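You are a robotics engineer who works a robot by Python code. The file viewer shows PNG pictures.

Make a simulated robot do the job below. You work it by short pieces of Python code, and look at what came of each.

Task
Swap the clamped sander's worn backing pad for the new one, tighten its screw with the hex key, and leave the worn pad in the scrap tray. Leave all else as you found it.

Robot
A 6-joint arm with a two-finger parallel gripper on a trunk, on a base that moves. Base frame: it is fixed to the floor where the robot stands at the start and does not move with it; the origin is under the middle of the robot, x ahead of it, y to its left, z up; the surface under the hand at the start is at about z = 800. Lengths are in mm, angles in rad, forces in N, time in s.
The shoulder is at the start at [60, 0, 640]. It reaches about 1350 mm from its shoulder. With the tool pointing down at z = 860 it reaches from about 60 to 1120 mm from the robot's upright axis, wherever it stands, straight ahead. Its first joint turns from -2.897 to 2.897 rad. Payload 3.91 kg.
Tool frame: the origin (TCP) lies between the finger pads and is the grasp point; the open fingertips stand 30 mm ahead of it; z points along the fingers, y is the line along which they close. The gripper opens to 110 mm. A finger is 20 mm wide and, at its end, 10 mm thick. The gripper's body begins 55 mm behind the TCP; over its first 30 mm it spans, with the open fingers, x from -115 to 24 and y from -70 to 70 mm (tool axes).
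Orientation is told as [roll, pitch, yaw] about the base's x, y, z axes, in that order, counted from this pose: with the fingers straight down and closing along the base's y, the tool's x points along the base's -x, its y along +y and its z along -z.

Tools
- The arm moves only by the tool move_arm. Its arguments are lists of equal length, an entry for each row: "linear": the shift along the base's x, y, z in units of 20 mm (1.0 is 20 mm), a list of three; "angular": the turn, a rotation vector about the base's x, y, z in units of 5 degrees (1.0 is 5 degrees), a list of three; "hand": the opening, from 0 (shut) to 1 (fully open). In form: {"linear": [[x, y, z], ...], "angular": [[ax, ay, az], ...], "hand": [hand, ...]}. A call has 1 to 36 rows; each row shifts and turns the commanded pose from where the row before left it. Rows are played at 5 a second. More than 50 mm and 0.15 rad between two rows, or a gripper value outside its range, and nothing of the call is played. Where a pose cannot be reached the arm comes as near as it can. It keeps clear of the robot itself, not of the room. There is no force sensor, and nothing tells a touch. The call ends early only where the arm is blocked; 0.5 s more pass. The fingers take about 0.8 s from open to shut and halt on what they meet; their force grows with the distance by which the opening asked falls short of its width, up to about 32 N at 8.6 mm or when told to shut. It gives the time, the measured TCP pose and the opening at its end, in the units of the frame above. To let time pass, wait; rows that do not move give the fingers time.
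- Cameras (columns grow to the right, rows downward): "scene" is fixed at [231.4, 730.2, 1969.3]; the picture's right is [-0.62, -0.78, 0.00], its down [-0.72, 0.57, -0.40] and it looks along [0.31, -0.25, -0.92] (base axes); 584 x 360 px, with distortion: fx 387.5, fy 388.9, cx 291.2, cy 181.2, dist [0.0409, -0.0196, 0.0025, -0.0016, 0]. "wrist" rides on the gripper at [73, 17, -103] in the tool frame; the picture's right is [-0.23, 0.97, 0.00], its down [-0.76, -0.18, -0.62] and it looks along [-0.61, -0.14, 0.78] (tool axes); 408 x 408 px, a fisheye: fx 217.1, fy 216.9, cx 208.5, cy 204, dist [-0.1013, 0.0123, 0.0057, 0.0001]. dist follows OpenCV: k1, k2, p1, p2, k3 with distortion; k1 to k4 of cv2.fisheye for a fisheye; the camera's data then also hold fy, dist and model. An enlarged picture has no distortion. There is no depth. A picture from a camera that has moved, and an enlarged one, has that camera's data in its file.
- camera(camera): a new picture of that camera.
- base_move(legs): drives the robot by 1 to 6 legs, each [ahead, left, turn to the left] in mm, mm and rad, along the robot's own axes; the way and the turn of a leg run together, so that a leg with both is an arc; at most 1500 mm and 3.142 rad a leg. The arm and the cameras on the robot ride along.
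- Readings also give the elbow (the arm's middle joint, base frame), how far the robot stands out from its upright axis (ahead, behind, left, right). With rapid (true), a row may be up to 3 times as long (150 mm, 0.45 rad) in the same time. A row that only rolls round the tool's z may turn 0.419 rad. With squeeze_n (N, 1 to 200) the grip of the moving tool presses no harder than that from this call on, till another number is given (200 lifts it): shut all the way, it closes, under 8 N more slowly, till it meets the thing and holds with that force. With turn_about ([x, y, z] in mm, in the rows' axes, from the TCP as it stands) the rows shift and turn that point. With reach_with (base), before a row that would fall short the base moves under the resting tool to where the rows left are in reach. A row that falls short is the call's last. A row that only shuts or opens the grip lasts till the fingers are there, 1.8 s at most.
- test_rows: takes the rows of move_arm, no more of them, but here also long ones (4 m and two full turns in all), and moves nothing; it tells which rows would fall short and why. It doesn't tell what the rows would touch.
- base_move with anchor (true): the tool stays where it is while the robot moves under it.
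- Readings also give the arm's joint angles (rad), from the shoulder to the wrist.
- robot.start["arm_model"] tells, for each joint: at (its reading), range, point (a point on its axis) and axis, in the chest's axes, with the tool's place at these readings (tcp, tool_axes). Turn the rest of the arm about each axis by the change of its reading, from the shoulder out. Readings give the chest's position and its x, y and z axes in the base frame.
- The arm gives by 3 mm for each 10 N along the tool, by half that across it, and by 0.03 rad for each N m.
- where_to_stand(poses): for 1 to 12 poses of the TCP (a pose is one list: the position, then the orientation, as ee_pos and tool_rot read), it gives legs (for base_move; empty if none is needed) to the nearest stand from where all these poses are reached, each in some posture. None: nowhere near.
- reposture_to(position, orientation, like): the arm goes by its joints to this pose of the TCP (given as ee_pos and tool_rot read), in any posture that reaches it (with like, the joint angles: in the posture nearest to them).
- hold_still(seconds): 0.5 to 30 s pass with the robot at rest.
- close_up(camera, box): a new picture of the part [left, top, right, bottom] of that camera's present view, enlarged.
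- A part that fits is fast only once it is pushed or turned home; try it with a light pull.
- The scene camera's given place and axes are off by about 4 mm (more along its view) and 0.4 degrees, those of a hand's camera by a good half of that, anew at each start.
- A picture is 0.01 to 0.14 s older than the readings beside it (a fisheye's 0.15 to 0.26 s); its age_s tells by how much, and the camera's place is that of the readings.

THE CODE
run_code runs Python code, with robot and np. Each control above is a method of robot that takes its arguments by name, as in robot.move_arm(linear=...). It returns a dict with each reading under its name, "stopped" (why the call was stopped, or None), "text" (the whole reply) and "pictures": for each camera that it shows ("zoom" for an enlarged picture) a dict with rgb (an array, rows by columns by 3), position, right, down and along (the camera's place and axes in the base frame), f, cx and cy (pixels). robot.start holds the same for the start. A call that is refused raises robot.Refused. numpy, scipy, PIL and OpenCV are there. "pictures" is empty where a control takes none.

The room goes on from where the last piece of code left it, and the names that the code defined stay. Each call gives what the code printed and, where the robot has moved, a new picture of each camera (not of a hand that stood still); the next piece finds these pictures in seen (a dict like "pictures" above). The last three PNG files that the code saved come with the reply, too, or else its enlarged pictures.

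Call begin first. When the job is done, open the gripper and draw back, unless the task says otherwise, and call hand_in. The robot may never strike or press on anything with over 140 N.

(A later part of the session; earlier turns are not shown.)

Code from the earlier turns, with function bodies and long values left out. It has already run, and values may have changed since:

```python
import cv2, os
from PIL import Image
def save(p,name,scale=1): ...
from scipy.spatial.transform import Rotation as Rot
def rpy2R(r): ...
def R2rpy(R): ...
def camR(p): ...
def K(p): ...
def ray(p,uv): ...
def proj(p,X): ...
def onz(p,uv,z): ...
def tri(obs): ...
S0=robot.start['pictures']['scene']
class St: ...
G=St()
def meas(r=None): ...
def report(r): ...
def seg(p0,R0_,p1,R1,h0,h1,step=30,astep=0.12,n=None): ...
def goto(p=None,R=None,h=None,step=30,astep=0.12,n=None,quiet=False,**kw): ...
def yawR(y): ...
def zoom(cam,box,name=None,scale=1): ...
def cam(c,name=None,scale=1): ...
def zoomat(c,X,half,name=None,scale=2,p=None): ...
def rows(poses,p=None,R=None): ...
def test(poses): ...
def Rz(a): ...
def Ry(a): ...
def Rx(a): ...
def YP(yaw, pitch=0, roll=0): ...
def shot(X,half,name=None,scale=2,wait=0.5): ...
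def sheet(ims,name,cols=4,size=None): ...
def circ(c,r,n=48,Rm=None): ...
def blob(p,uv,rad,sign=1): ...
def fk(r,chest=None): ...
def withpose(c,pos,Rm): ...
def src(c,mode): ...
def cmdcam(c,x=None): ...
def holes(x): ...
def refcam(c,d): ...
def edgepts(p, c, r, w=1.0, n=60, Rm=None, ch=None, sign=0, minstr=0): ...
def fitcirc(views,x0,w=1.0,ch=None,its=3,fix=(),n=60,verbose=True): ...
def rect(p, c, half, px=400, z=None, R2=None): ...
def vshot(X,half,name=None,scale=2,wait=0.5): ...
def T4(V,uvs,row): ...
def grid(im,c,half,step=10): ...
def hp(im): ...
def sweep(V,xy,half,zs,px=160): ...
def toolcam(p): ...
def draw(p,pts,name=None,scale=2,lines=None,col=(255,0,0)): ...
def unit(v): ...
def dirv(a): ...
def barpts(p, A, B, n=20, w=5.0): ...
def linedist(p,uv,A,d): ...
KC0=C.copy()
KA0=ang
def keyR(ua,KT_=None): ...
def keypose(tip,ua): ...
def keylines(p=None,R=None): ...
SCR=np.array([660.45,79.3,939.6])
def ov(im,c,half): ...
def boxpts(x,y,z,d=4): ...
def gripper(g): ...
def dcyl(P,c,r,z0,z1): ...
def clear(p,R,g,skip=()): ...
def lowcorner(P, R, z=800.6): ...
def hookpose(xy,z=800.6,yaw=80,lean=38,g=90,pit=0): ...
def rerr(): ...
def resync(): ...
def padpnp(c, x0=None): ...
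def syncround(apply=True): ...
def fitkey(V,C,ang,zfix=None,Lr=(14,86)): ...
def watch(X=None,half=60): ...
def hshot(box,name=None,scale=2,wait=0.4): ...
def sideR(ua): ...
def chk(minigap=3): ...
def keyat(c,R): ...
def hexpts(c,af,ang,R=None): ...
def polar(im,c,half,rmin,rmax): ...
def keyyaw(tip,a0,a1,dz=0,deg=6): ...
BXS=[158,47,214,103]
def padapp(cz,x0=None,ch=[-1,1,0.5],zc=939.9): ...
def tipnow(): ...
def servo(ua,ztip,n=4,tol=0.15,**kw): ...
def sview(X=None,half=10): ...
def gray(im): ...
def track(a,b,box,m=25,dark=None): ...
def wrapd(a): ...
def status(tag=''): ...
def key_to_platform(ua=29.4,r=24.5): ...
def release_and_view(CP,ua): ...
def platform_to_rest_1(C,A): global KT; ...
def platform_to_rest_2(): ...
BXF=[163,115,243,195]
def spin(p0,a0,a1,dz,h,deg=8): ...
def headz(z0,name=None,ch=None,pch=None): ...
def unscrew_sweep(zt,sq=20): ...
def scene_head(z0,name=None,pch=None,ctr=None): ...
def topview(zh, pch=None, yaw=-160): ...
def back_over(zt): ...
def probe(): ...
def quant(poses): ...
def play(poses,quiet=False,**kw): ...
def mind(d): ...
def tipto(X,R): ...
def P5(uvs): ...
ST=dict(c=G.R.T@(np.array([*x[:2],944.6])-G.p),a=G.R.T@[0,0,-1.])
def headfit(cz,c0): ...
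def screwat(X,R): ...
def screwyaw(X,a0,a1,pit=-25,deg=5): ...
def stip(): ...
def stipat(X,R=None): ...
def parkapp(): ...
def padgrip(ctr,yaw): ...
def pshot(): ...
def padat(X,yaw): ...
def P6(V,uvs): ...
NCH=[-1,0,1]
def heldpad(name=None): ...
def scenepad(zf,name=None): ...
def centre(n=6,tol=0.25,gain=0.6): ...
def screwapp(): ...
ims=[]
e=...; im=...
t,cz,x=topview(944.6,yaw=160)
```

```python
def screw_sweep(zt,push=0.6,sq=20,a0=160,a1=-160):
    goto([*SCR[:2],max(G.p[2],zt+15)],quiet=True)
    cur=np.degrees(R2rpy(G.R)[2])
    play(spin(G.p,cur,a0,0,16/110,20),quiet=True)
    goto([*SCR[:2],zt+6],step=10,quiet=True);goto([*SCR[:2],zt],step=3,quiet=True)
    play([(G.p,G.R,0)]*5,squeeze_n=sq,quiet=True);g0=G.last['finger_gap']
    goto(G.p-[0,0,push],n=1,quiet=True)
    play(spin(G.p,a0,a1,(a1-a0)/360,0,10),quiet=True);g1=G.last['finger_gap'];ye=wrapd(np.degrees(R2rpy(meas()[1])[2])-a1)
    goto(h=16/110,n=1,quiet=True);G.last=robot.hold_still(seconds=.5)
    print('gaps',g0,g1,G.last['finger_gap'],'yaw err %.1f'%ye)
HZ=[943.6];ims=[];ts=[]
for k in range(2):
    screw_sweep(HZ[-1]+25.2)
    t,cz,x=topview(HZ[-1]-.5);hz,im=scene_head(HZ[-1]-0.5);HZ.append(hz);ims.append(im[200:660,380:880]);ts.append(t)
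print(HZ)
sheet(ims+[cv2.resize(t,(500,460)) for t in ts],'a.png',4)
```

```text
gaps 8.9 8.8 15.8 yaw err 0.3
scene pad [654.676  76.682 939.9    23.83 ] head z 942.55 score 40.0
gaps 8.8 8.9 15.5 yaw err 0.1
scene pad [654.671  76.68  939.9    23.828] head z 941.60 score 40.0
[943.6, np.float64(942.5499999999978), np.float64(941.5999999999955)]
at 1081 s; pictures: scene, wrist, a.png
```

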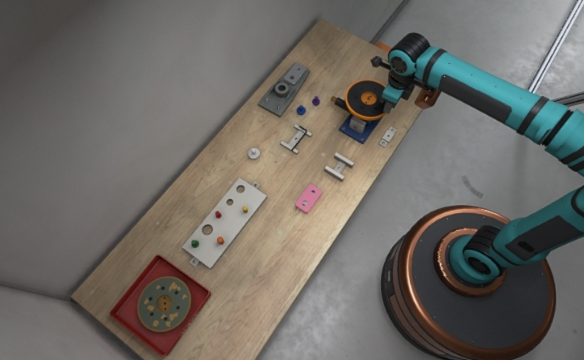

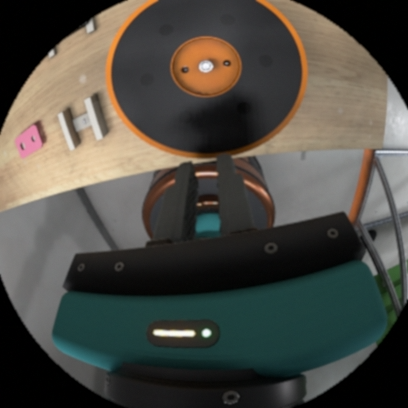

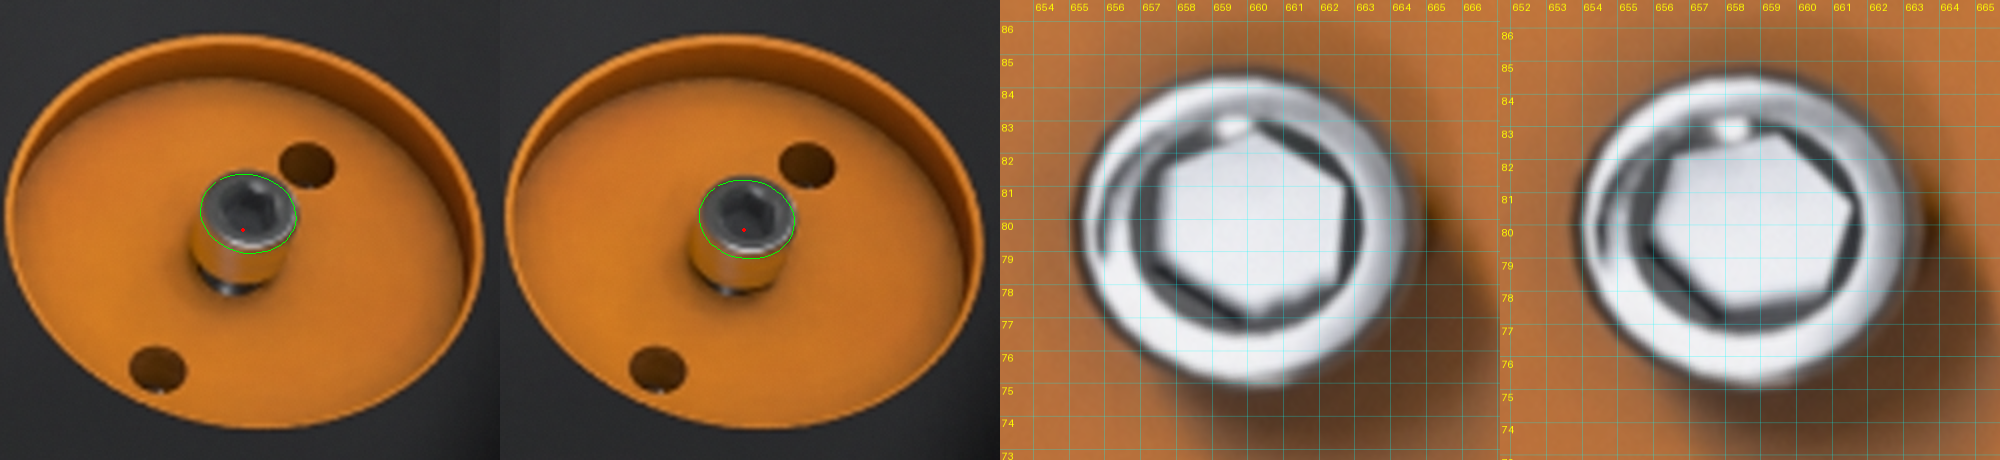

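```python
ims=[];ts=[]
for k in range(3):
    screw_sweep(max(HZ[-1]+25.2,965.6),push=0.2,a0=160 if k<2 else -20)
    t,cz,x=topview(HZ[-1]-.5);print(x);hz,im=scene_head(HZ[-1]-0.5);HZ.append(hz);ims.append(im[200:660,380:880]);ts.append(t)
print(HZ);rerr()
sheet(ims,'a.png',3);sheet(ts,'b.png',3)
```

```text
gaps 9.0 8.9 15.9 yaw err 0.1
[659.718  79.752 939.9    23.774]
scene pad [654.679  76.678 939.9    23.824] head z 940.70 score 40.0
gaps 9.1 9.0 15.9 yaw err -0.1
[660.229  79.585 939.9    23.701]
scene pad [654.673  76.684 939.9    23.825] head z 939.85 score 40.0
gaps 7.8 7.8 15.9 yaw err 0.3
[660.025  80.256 939.9    23.847]
scene pad [654.676  76.683 939.9    23.825] head z 939.45 score 40.0
[943.6, np.float64(942.5499999999978), np.float64(941.5999999999955), np.float64(940.6999999999931), np.float64(939.8499999999907), np.float64(939.4499999999879)]
pos err [-0.8 -1.3  1.4] rot err (base, mrad) [-2.  6.  5.]
at 1135 s; pictures: scene, wrist, a.png, b.png
```

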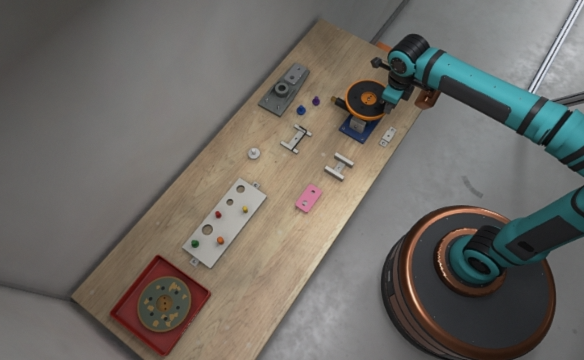

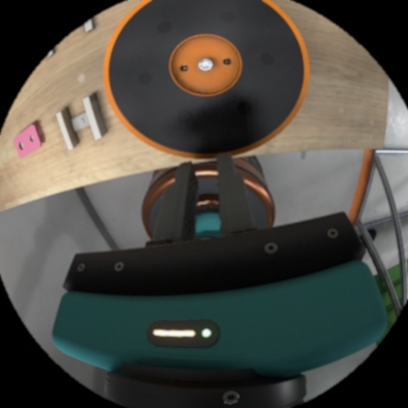

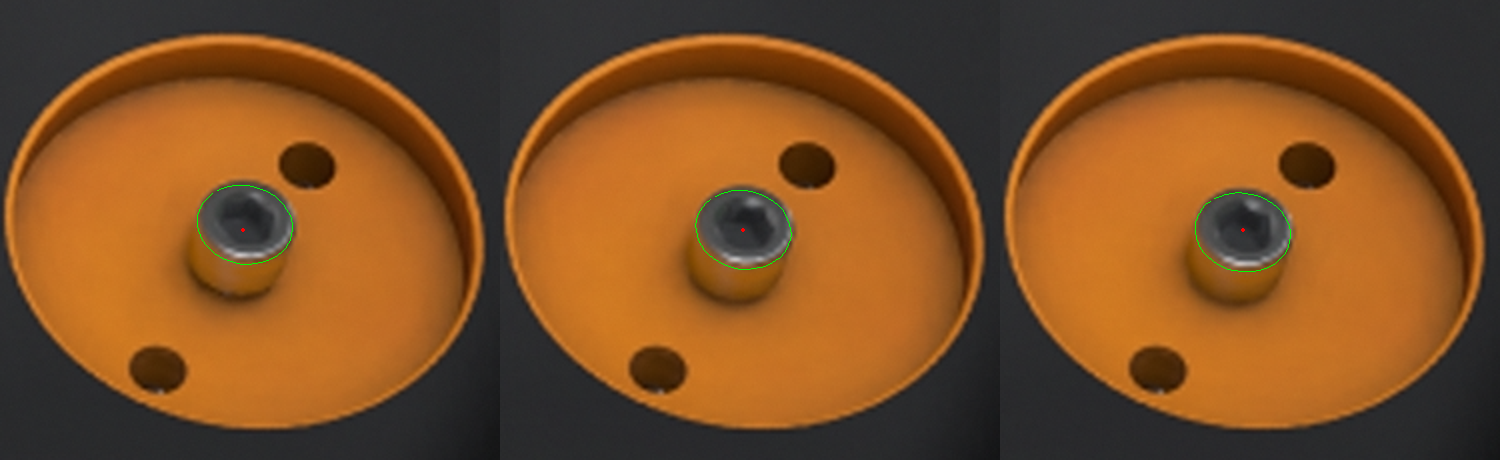

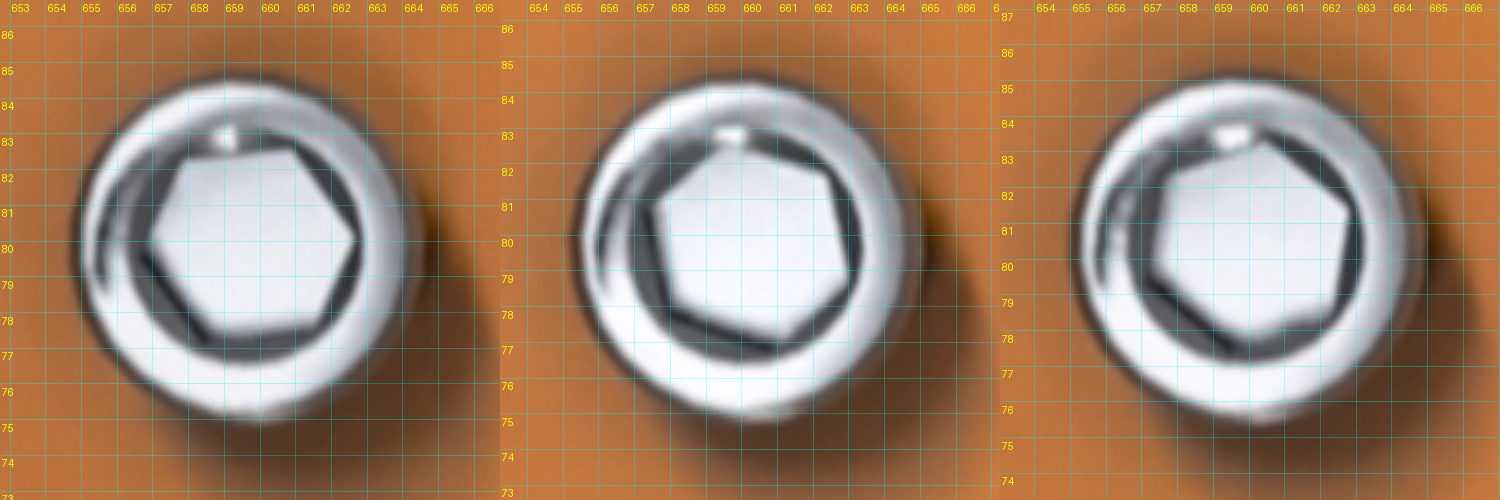

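```python
goto([600,70,1020],YP(-100),quiet=True);goto([680,180,1020],YP(0),h=1,quiet=True);goto([745,300,980],YP(40),quiet=True)
K5=[]
for p_,R_ in [([745,300,880],YP(20)),([745,300,880],YP(75)),([745,300,880],YP(150)),([740,290,870],YP(105.7))]:
    goto(p_,R_,quiet=True);K5.append(vshot([745,300,808],60))
C6,A6=fitkey(K5,KC0,KA0);C6,A6=fitkey(K5,C6,A6,811.7)
u=dirv(A6);R=YP(A6);P=C6+u*64.5;P[2]=835.0
goto(P+[0,0,20],R,h=13/110,n=4,quiet=True);goto(P,step=5,quiet=True)
BX=[110,60,240,190]
z=cmdcam(hshot(BX));ims=[draw(z,[C6],None,2,lines=[[C6+u*91,C6,C6+dirv(A6-90)*33.5]])]
play([(G.p,G.R,0)]*6,squeeze_n=15);ims.append(hshot(BX)['rgb'])
KT=dict(C=R.T@(C6-P),u=R.T@u,s=R.T@dirv(A6-90));print(KT)
goto(G.p+[0,0,5],step=2);chk();ims.append(hshot(BX)['rgb'])
goto(G.p+[0,0,15],step=8,quiet=True);goto(G.p-[0,0,15],step=8);chk();ims.append(hshot(BX,wait=2)['rgb'])
sheet(ims,'a.png',2,(600,600))
```

```text
key [748.054 257.292 809.391 105.703] 0.44
key [748.252 257.148 811.694 106.107] 0.62
t 1159.4 pos [729.2, 320.8, 837.6] rot [0.005, -0.005, 1.852] gap 5.0 j [-0.445, 0.283, 0.0, 1.649, 0.005, 1.21, -1.407] stop None | err [-1.2  1.7  2.6]
{'C': array([64.5  , -0.   , 23.306]), 'u': array([-1., -0.,  0.]), 's': array([ 0., -1.,  0.])}
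t 1160.8 pos [729.6, 319.7, 842.6] rot [0.005, -0.006, 1.85] gap 5.0 j [-0.445, 0.281, 0.0, 1.644, 0.005, 1.216, -1.407] stop None | err [-0.8  0.6  2.6]
t 1163.1 pos [729.2, 319.9, 841.9] rot [0.005, -0.006, 1.85] gap 5.0 j [-0.445, 0.283, 0.0, 1.642, 0.005, 1.218, -1.408] stop None | err [-1.2  0.8  1.9]
at 1165 s; pictures: scene, wrist, a.png
```

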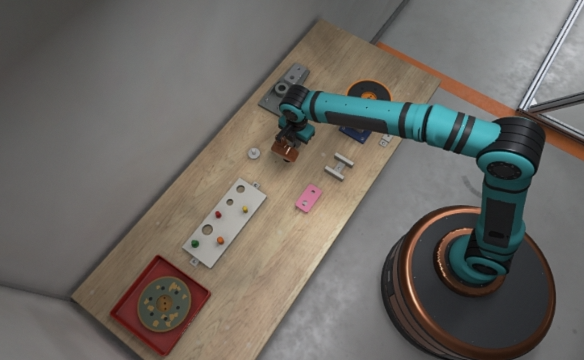

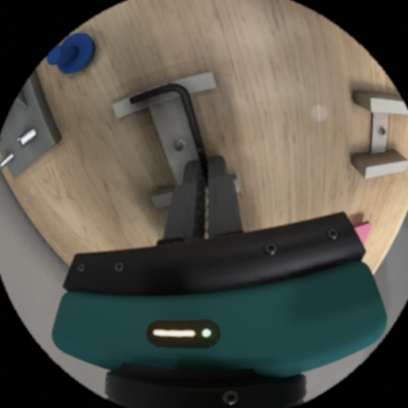

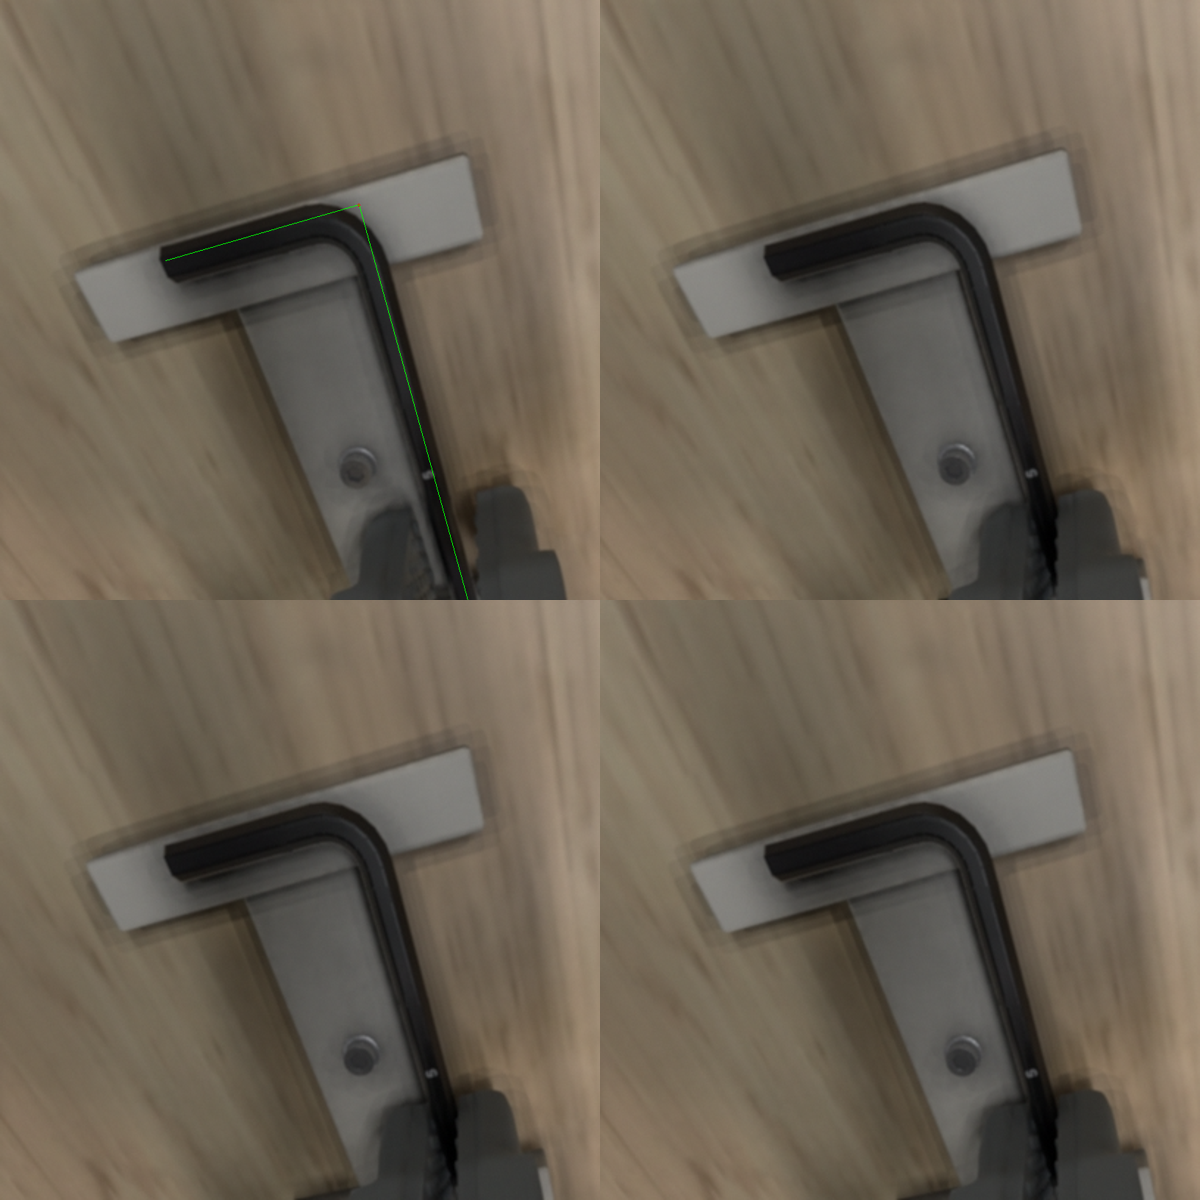

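```python
goto(P,step=2,quiet=True);goto(h=12/110,n=1,quiet=True);G.last=robot.hold_still(seconds=.5)
goto(P-[0,0,1.4],quiet=True);play([(G.p,G.R,0)]*6,squeeze_n=15)
goto(G.p+[0,0,6],step=2,quiet=True);chk();ims=[hshot(BX)['rgb']]
UA=29.5;CP=np.array([660.4,79.3,942.3])+dirv(UA)*23.8;RP=YP(UA);PP=CP-RP@KT['C'];print(PP,clear(PP,RP,13))
for p_,R_ in [([*G.p[:2],900],G.R),([*G.p[:2],982],G.R),([735,220,982],YP(70)),([*PP[:2],982],RP),(PP+[0,0,4],RP)]:
    goto(p_,R_,step=10,astep=0.07,quiet=True);chk();ims.append(hshot(BX)['rgb'])
sheet(ims,'a.png',3,(540,540))
```

```text
t 1169.4 pos [728.7, 320.8, 837.2] rot [0.008, -0.004, 1.85] gap 4.7 j [-0.445, 0.284, 0.0, 1.649, 0.005, 1.21, -1.408] stop None | err [-1.7  1.7  3.6]
[737.252 122.781 965.606] {'finger': {'sanderpad': 3.6}}
at 1185 s; pictures: scene, wrist, a.png
```

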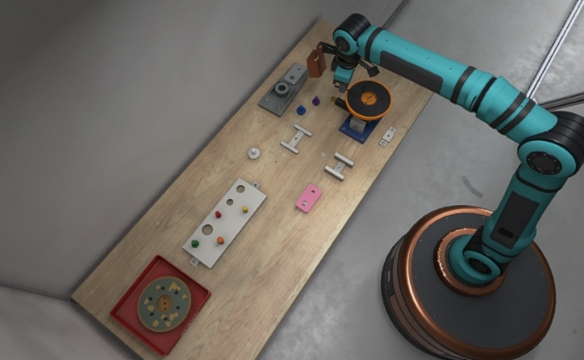

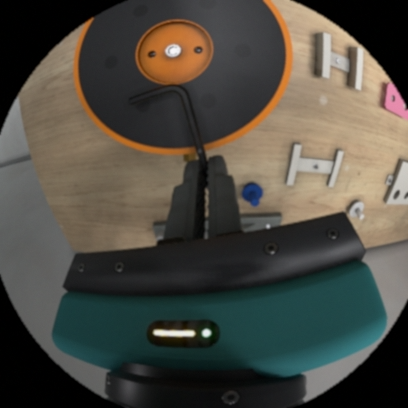

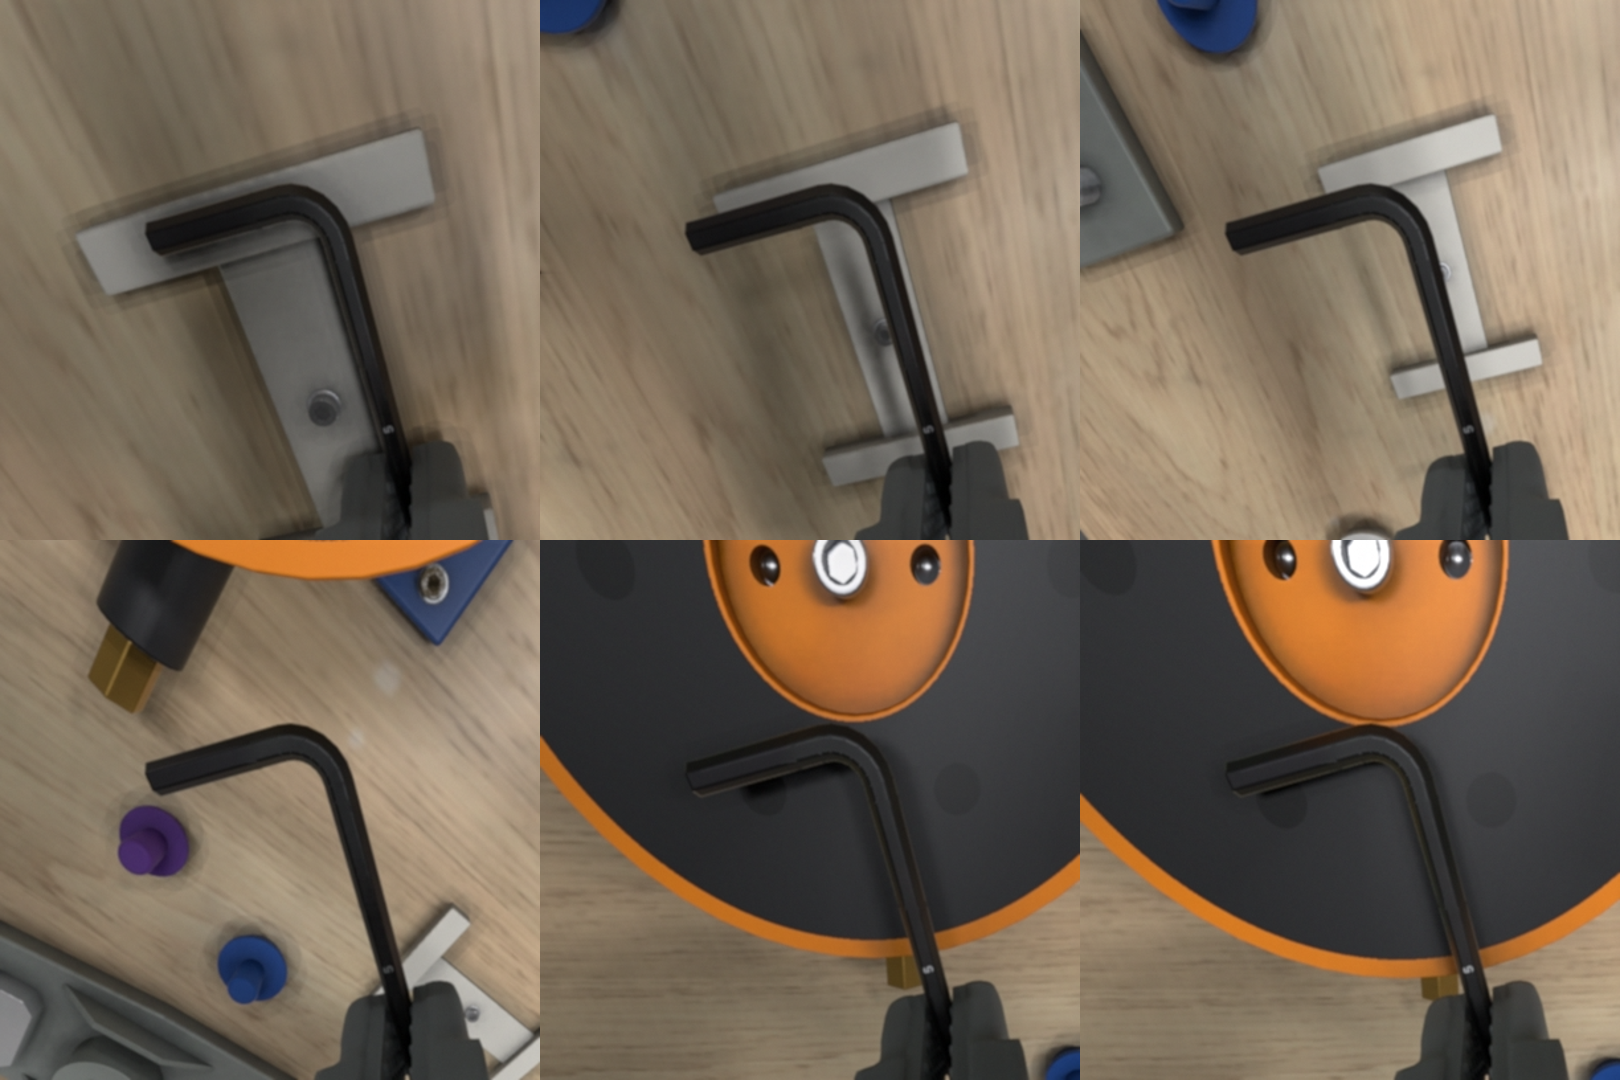

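```python
goto(PP-[0,0,0.3],step=1.5,quiet=True);goto(h=13/110,n=1,quiet=True);G.last=robot.hold_still(seconds=.5)
goto(G.p+[0,0,25],step=6,quiet=True)
V=[]
for p_,R_ in [([705,105,1010],YP(-40)),([705,105,1010],YP(UA+50)),([725,115,1000],YP(UA))]:
    goto(p_,R_,h=1,quiet=True);V.append(vshot([712,102,942],66))
C7,A7=fitkey(V,CP,UA,942.1);c=[715,100,942.1]
def bright(im): return (255*(im/255.)**0.6).astype(np.uint8)
sheet([grid(bright(rect(v,c,60,600)),c,60) for v in V],'a.png',3)
if np.linalg.norm(C7-CP)>2 or abs(A7-UA)>1.5: C7,A7=CP-[0,0,.2],UA
LG=66;ZG=16
RS=sideR(A7);PS=C7+dirv(A7)*LG-RS[:,2]*ZG;print(clear(PS,RS,18))
goto([740,170,1040],YP(A7),h=18/110,quiet=True)
goto(PS-RS[:,2]*50+[0,0,40],RS,astep=0.1,quiet=True);goto(PS-RS[:,2]*25,step=12)
z=vshot(C7+dirv(A7)*45,60);draw(z,[C7],'b',2,lines=[[C7+dirv(A7)*91,C7,C7+dirv(A7-90)*33.8]])
```

```text
key [682.18   91.792 942.099  29.735] 0.54
{'finger': {'sanderpad': 6.1}, 'body': {'sanderpad': 22.7}}
t 1207.0 pos [716.2, 160.6, 945.1] rot [-1.569, 0.003, 0.523] gap 17.3 j [-0.548, 0.202, 0.0, 1.953, -1.557, 1.59, 0.586] stop None | err [-3.   0.5  3. ]
at 1208 s; pictures: scene, wrist, a.png, b.png
```

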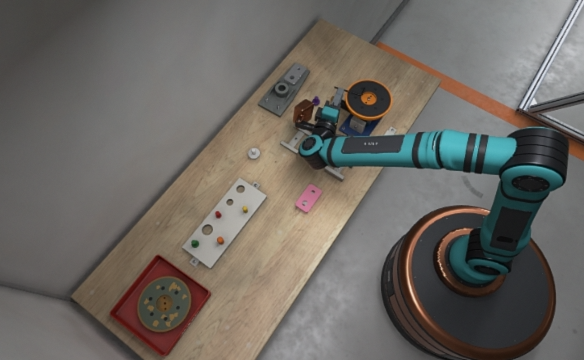

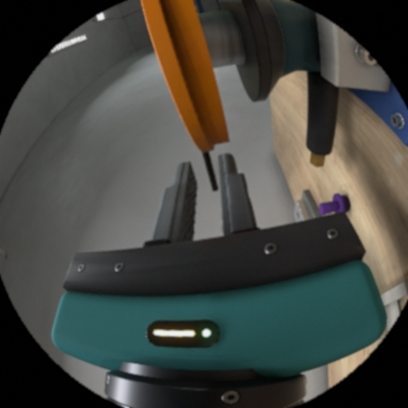

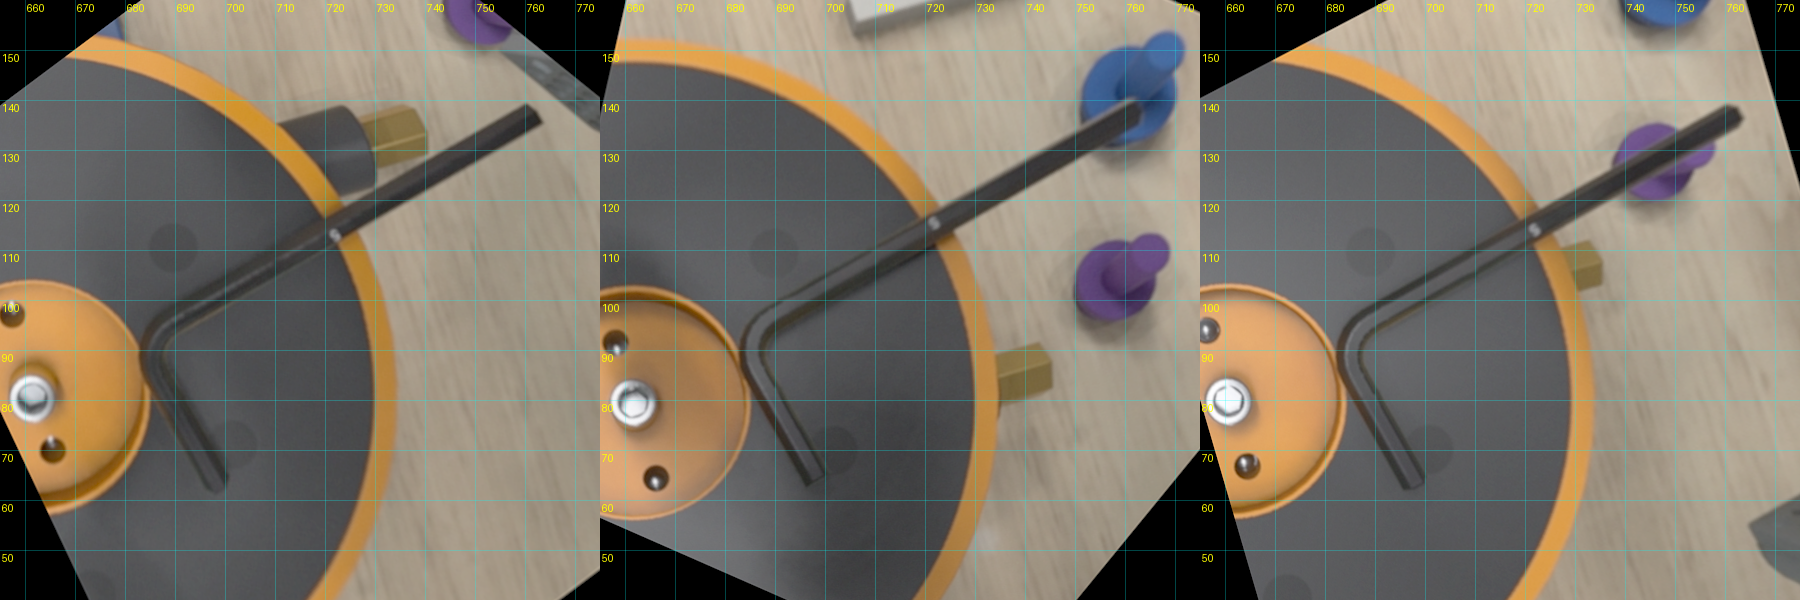

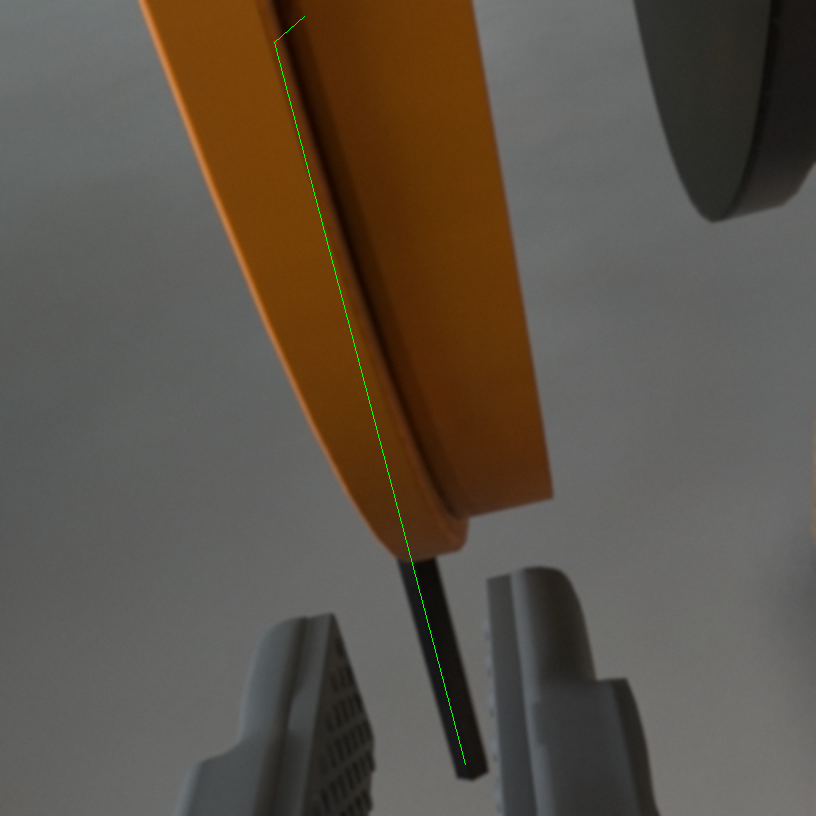

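```python
goto(PS-[0,0,0.5],step=5,quiet=True)
play([(G.p,G.R,0)]*6,squeeze_n=15)
KT=dict(C=RS.T@(C7-PS),u=RS.T@dirv(A7),s=RS.T@dirv(A7-90));KT['C'][1]=0;print(KT)
goto(G.p+[0,0,15],step=5,quiet=True);chk()
goto(G.p+[0,0,5],step=5,squeeze_n=200,quiet=True);chk()
goto(*keyat([672,86,985],RS),step=8,quiet=True);chk()
R1=keyR(A7);rv=Rot.from_matrix(R1@RS.T).as_rotvec()
play([keyat([672,86,985+10*t],Rot.from_rotvec(rv*t).as_matrix()@RS)+(0,) for t in np.linspace(0,1,31)[1:]]);chk();UA=A7
cz=cmdcam(hshot([160,40,210,90]));x=padapp(cz,ch=NCH);print(x,tipnow())
draw(cz,[x[:3]],'a',2,lines=[hexpts(tipnow(),5,UA)])
sheet([grid(rect(cz,[*x[:2],936.3],6,600),x,6,1),grid(rect(cz,tipnow(),6,600),tipnow(),6,1)],'b.png',2)
zoomat('scene',[672,86,970],25,'c',2,S0)
```

```text
t 1211.1 pos [731.5, 138.1, 942.1] rot [-1.57, 0.005, 0.523] gap 4.2 j [-0.508, 0.204, 0.0, 1.953, -1.58, 1.557, 0.585] stop None | err [-0.1 -0.3  0.5]
{'C': array([66.,  0., 16.]), 'u': array([-1.,  0., -0.]), 's': array([0., 0., 1.])}
t 1220.9 pos [728.2, 118.2, 1014.7] rot [0.004, -0.004, 0.524] gap 4.0 j [-0.175, 0.133, 0.0, 1.522, 0.005, 1.48, -0.353] stop None | err [-1.1 -0.5  3.7]
[660.674  80.367 939.9    23.768] [671.928  86.043 961.472]
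at 1221 s; pictures: scene, wrist, a.png, b.png, c.png
```

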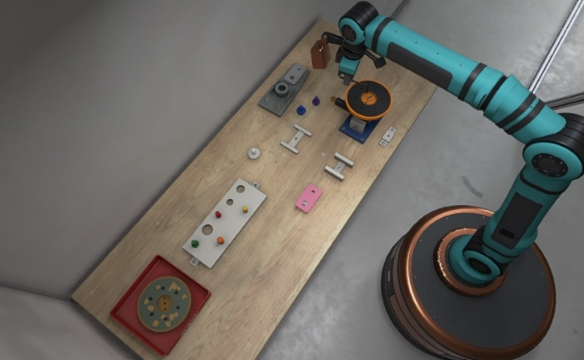

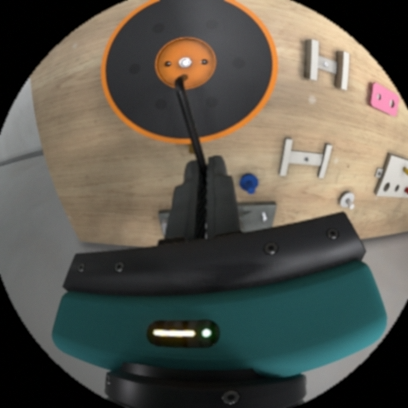

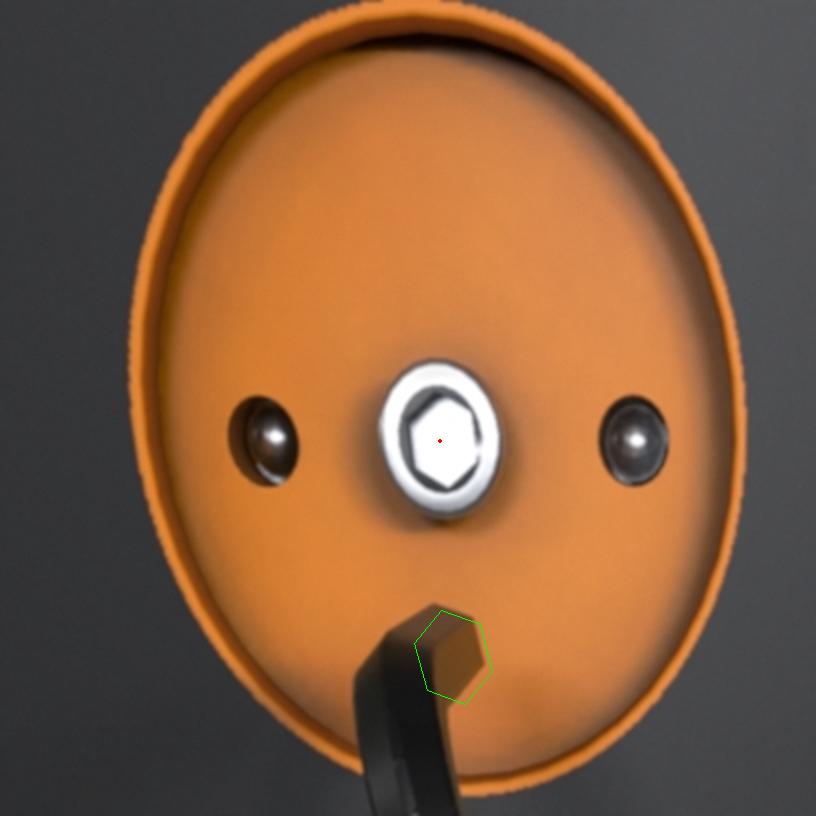

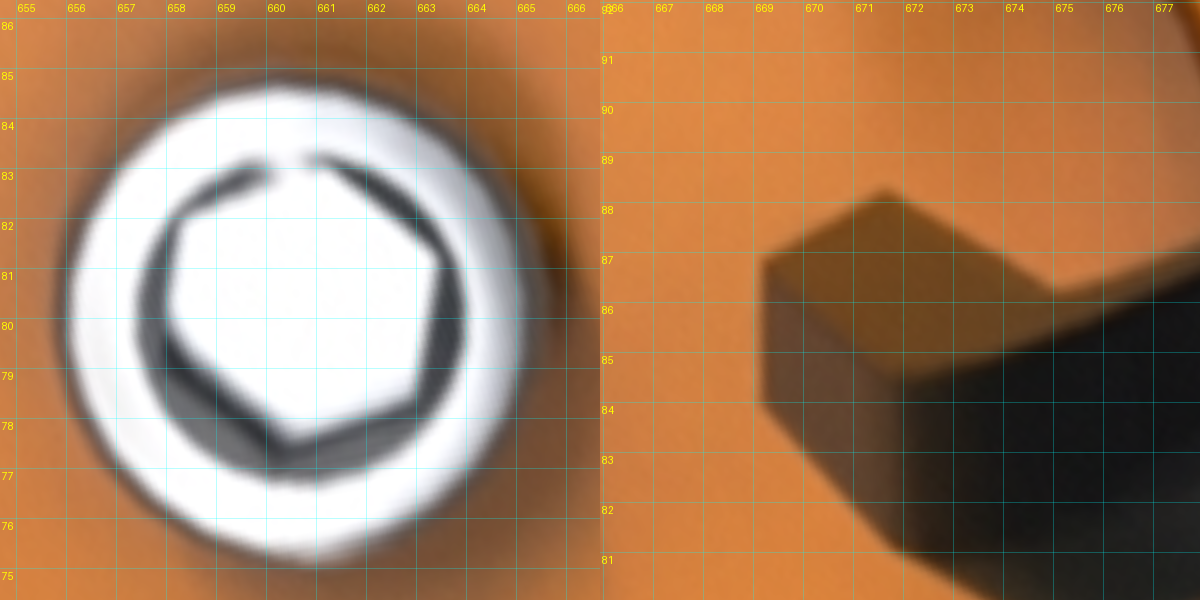

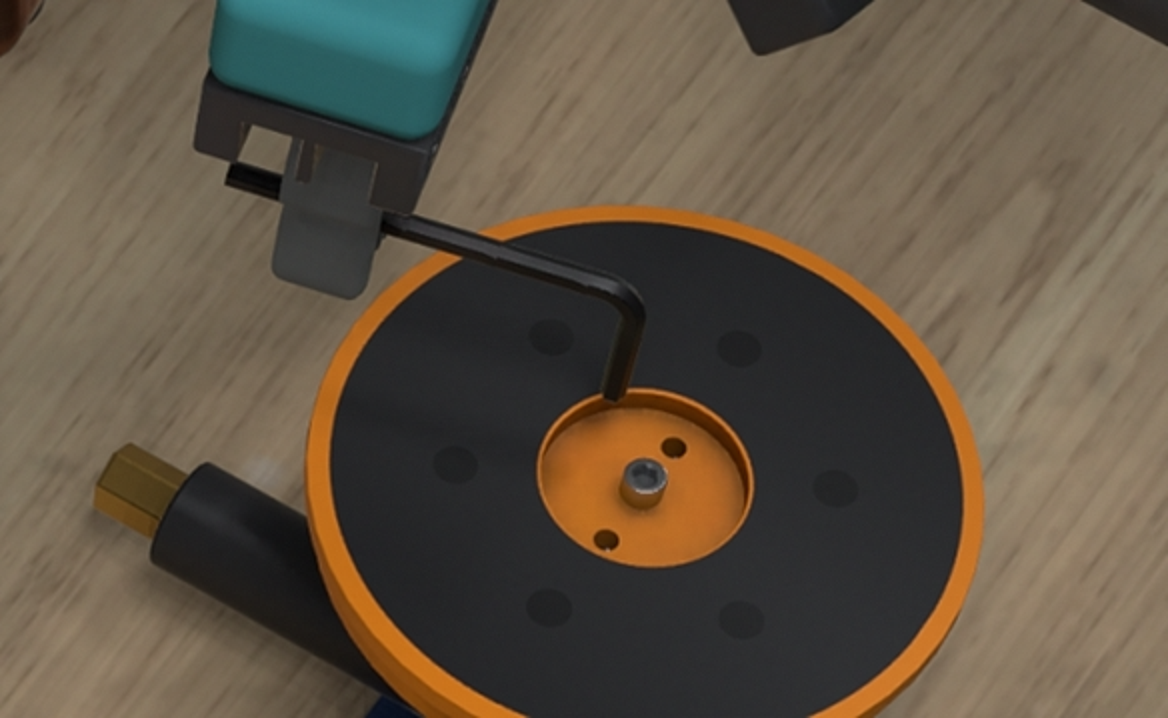

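```python
KT['C']=KT['C']+np.array([0.56,-0.44,0])
def keyapp(tag=''):
    cz=cmdcam(hshot(BXS));x=padapp(cz,ch=NCH);e=x[:2]-tipnow()[:2];G.lag=(23.72/x[3]-1)*(cz['position'][2]-939.9)
    print(tag,'pad',x,'pad-tip',e.round(2),'lag %.1f'%G.lag);return e,cz,x
goto(*keypose(SCR+[0,0,12],UA),step=8,quiet=True)
play(keyyaw(SCR+[0,0,12],UA,140),quiet=True);UA=140
goto(*keypose(SCR+[0,0,1.8],UA),step=4,quiet=True)
for i in range(7):
    e,cz,x=keyapp()
    if np.linalg.norm(e)<0.25: break
    goto(*keypose(tipnow()+[*(0.7*e),0],UA),quiet=True)
ims=[draw(cz,[x[:3]],None,2,lines=[hexpts(tipnow(),5,UA)])[350:700,250:600]]
for zt in (940,938.7,937.4,936.2):
    goto(*keypose([*(tipnow()[:2]+0.3*e),zt],UA),step=1.5,quiet=True);e,cz,x=keyapp(zt);ims.append(draw(cz,[x[:3]],None,2,lines=[hexpts(tipnow(),5,UA)])[350:700,250:600])
    if G.lag>1.3: break
sheet(ims,'a.png',5)
```

```text
pad [659.715  81.218 939.9    23.783] pad-tip [-0.73  1.93] lag -0.4
 pad [659.838  80.912 939.9    23.809] pad-tip [-0.11  0.33] lag -0.6
 pad [659.735  81.124 939.9    23.814] pad-tip [-0.11  0.34] lag -0.6
 pad [660.024  81.021 939.9    23.695] pad-tip [0.28 0.03] lag 0.2
 pad [660.232  81.026 939.9    23.696] pad-tip [0.29 0.04] lag 0.2
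 pad [659.456  80.667 939.9    23.735] pad-tip [-0.69 -0.32] lag -0.1
 pad [660.03   81.094 939.9    23.782] pad-tip [0.38 0.31] lag -0.4
940 pad [660.844  81.134 939.9    23.753] pad-tip [0.8  0.05] lag -0.2
938.7 pad [660.075  80.766 939.9    23.746] pad-tip [-0.17 -0.32] lag -0.2
937.4 pad [660.194  80.87  939.9    23.748] pad-tip [-0.05 -0.12] lag -0.2
936.2 pad [660.178  80.852 939.9    23.713] pad-tip [-0.07 -0.13] lag 0.0
at 1239 s; pictures: scene, wrist, a.png
```

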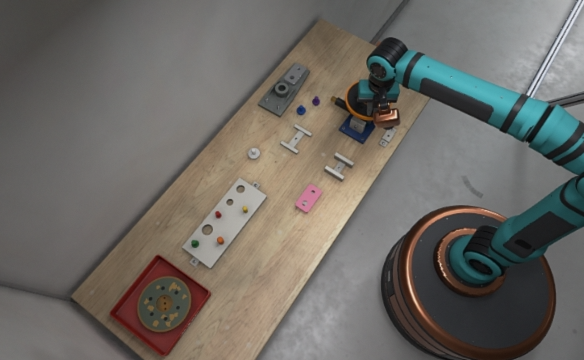

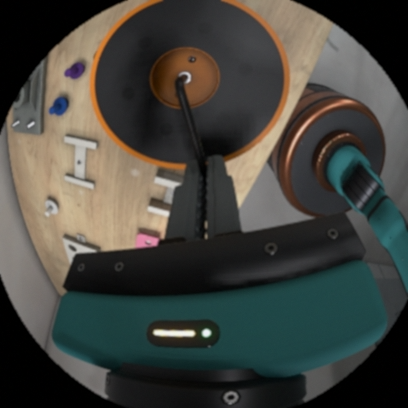

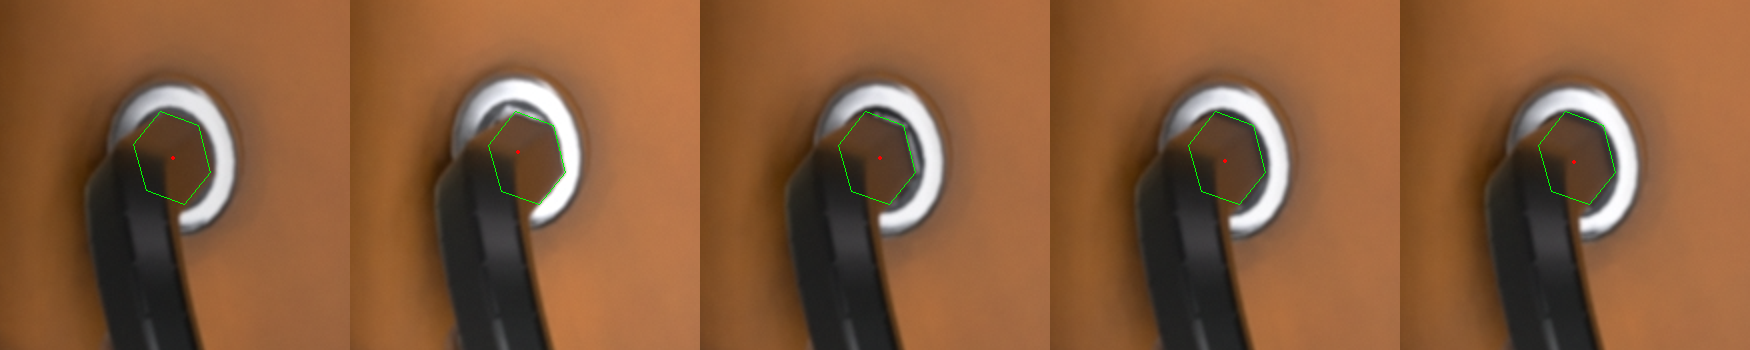

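```python
goto(*keypose([*tipnow()[:2],935.2],UA),quiet=True);keyapp('seat')
LOG=[]
def tstatus():
    cz=cmdcam(hshot(BXS));x=padapp(cz,ch=NCH);p,R=meas();pf,Rf=fk(G.last)
    ye=wrapd(np.degrees(R2rpy(R)[2])-UA);yf=wrapd(np.degrees(R2rpy(Rf)[2])-UA)
    e=G.R.T@(pf-G.p-np.array([-4.2,0.3,4.6]));rv=G.R.T@Rot.from_matrix(R@G.R.T).as_rotvec()
    d=G.R.T@np.r_[x[:2]-tipnow()[:2],0]
    print('yaw %.1f'%UA,'err %.2f fk %.2f'%(ye,yf),'gap',G.last['finger_gap'],'pos err tool',e.round(1),'rot',(rv*1000).round(0),'pad-tip tool',d[:2].round(2),'lag %.1f'%((23.72/x[3]-1)*150))
    LOG.append((UA,ye,yf,G.last['finger_gap']));return cz,(ye+yf)/2
CT=np.array([660.4,79.6,935.2]);ims=[]
while UA>-100:
    a1=UA-(15 if UA>66 else 5)
    CT[2]+=(a1-UA)/360
    play(keyyaw(CT,UA,a1,deg=2.5),quiet=True);UA=a1
    cz,ye=tstatus();ims.append(cz['rgb'][130:400,80:350])
    if ye>1.0 or G.last['finger_gap']>4.6: break
sheet(ims[-8:],'a.png',4,(400,400))
zoomat('scene',SCR+[0,0,15],20,'b',2,S0)
```

```text
seat pad [660.166  80.834 939.9    23.704] pad-tip [-0.08 -0.15] lag 0.1
yaw 125.0 err 0.08 fk 0.11 gap 4.0 pos err tool [ 1.3 -0.4  0.3] rot [-6. -6. -2.] pad-tip tool [0.03 0.08] lag 0.2
yaw 110.0 err 0.12 fk 0.10 gap 4.0 pos err tool [ 1.4 -1.1 -0.2] rot [-6. -4. -3.] pad-tip tool [-0.16  0.35] lag 0.5
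yaw 95.0 err 0.28 fk 0.23 gap 4.0 pos err tool [ 1.1 -1.2 -1.5] rot [-5. -7. -5.] pad-tip tool [-0.2  0.2] lag 0.5
yaw 80.0 err 0.39 fk 0.37 gap 4.0 pos err tool [ 0.6 -0.7  0.5] rot [-1. -0. -7.] pad-tip tool [-0.27  0.17] lag 0.6
yaw 65.0 err 0.37 fk 0.39 gap 4.0 pos err tool [-0.1 -0.9 -0.6] rot [-8. -1. -7.] pad-tip tool [-0.32  0.04] lag 0.5
yaw 60.0 err 0.28 fk 0.30 gap 4.0 pos err tool [ 0.1 -1.7 -1.1] rot [-5. -4. -5.] pad-tip tool [-0.29  0.14] lag 0.5
yaw 55.0 err 0.35 fk 0.20 gap 4.0 pos err tool [ 0.4 -1.2 -0.5] rot [ 1.  2. -7.] pad-tip tool [-0.31  0.13] lag 0.5
yaw 50.0 err 0.42 fk 0.40 gap 4.0 pos err tool [ 0.1 -1.2 -0.9] rot [-3. -1. -8.] pad-tip tool [-0.28  0.29] lag 0.5
yaw 45.0 err 0.15 fk 0.17 gap 4.0 pos err tool [-0.2 -2.3 -0.2] rot [-2. -4. -3.] pad-tip tool [-0.32  0.56] lag 0.5
yaw 40.0 err 0.51 fk 0.34 gap 4.0 pos err tool [ 0.1 -1.4 -1. ] rot [ 3. -2. -9.] pad-tip tool [-0.33  0.66] lag 0.5
yaw 35.0 err 0.18 fk 0.16 gap 4.0 pos err tool [-1.2 -0.9  1.3] rot [-2. -5. -4.] pad-tip tool [-0.31  0.49] lag 0.5
yaw 30.0 err 0.54 fk 0.41 gap 4.0 pos err tool [-1.1 -0.1  0.4] rot [ -2.  -1. -10.] pad-tip tool [-0.29  0.59] lag 0.4
yaw 25.0 err 0.67 fk 0.56 gap 4.0 pos err tool [-1.  -0.2 -0.4] rot [ -6.  -3. -12.] pad-tip tool [-0.28  0.39] lag 0.2
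yaw 20.0 err 0.34 fk 0.21 gap 4.0 pos err tool [-0.5 -0.  -0.1] rot [ 0. -6. -6.] pad-tip tool [-0.28  0.36] lag 0.3
yaw 15.0 err 0.30 fk 0.28 gap 4.0 pos err tool [-0.5 -0.1 -0. ] rot [-1. -3. -6.] pad-tip tool [-0.3   0.35] lag 0.3
yaw 10.0 err 0.37 fk 0.56 gap 4.0 pos err tool [-1.5  0.2  0.5] rot [-5. -1. -7.] pad-tip tool [-0.31  0.44] lag 0.1
yaw 5.0 err 0.39 fk 0.26 gap 4.0 pos err tool [-1.4 -0.6  0.4] rot [-3.  2. -7.] pad-tip tool [-0.27  0.6 ] lag 0.1
yaw 0.0 err 0.46 fk 0.57 gap 4.0 pos err tool [-0.8 -0.   0.6] rot [-1. -7. -8.] pad-tip tool [-0.29  0.64] lag 0.2
yaw -5.0 err 0.30 fk 0.31 gap 4.0 pos err tool [-0.7  0.5  0.9] rot [-1. -5. -6.] pad-tip tool [-0.3   0.43] lag 0.3
yaw -10.0 err 0.55 fk 0.47 gap 4.0 pos err tool [-1.1 -0.3  0.8] rot [ -4.  -0. -10.] pad-tip tool [-0.27  0.53] lag 0.2
yaw -15.0 err 0.27 fk 0.28 gap 4.0 pos err tool [-0.9 -0.  -0.3] rot [-3. -3. -5.] pad-tip tool [-0.27  0.61] lag 0.2
yaw -20.0 err 0.23 fk 0.24 gap 4.0 pos err tool [-0.9  0.1  1.1] rot [-1.  1. -5.] pad-tip tool [-0.26  0.41] lag 0.1
yaw -25.0 err 0.25 fk 0.15 gap 4.0 pos err tool [-0.5  0.2 -0.1] rot [ 0. -1. -5.] pad-tip tool [-0.24  0.4 ] lag 0.1
yaw -30.0 err 0.44 fk 0.44 gap 4.0 pos err tool [0.  0.8 0.4] rot [ 0. -3. -8.] pad-tip tool [-0.22  0.51] lag -0.1
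yaw -35.0 err 0.39 fk 0.34 gap 4.0 pos err tool [-1.2  0.3  0.9] rot [-1. -2. -7.] pad-tip tool [-0.16  0.66] lag -0.2
yaw -40.0 err 0.47 fk 0.44 gap 4.0 pos err tool [-0.5  0.5  0.1] rot [ 1. -4. -9.] pad-tip tool [-0.12  0.31] lag -0.0
yaw -45.0 err 0.48 fk 0.44 gap 4.0 pos err tool [-0.8  0.3  1.7] rot [-1. -4. -9.] pad-tip tool [-0.13  0.47] lag -0.1
yaw -50.0 err 0.21 fk 0.24 gap 4.0 pos err tool [0.2 0.6 0.3] rot [-2. -5. -4.] pad-tip tool [-0.14  0.38] lag -0.1
yaw -55.0 err 0.28 fk 0.33 gap 4.0 pos err tool [-0.3  0.9  0.7] rot [-1. -7. -5.] pad-tip tool [-0.16  0.33] lag -0.2
yaw -60.0 err 0.41 fk 0.38 gap 4.0 pos err tool [-0.5  0.5  1.7] rot [ -3. -11.  -8.] pad-tip tool [-0.16  0.21] lag -0.2
yaw -65.0 err 0.43 fk 0.43 gap 4.0 pos err tool [-0.7  0.8  1.1] rot [-1. -8. -8.] pad-tip tool [-0.16  0.2 ] lag -0.2
yaw -70.0 err 0.61 fk 0.51 gap 4.0 pos err tool [-0.7  1.1  1. ] rot [  1.  -7. -11.] pad-tip tool [-0.16  0.15] lag -0.2
yaw -75.0 err 0.52 fk 0.58 gap 4.0 pos err tool [-0.1  1.2  0.8] rot [ 2. -5. -9.] pad-tip tool [-0.15  0.25] lag -0.1
yaw -80.0 err 0.30 fk 0.25 gap 4.0 pos err tool [0.1 0.7 0.6] rot [ 0. -7. -6.] pad-tip tool [-0.15  0.22] lag -0.1
yaw -85.0 err 0.60 fk 0.63 gap 4.0 pos err tool [-0.2  0.6  1.6] rot [ -5.  -4. -11.] pad-tip tool [-0.16  0.24] lag -0.2
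yaw -90.0 err 0.33 fk 0.30 gap 4.0 pos err tool [-0.8  1.   1.1] rot [-4. -4. -6.] pad-tip tool [-0.13  0.08] lag -0.2
yaw -95.0 err 0.35 fk 0.31 gap 4.0 pos err tool [-0.5  0.5  0.7] rot [-3. -3. -7.] pad-tip tool [-0.13  0.05] lag -0.3
yaw -100.0 err 0.31 fk 0.28 gap 4.0 pos err tool [-0.5  0.4  1.3] rot [-3. -4. -6.] pad-tip tool [-0.13  0.14] lag -0.3
at 1299 s; pictures: scene, wrist, a.png, b.png
```

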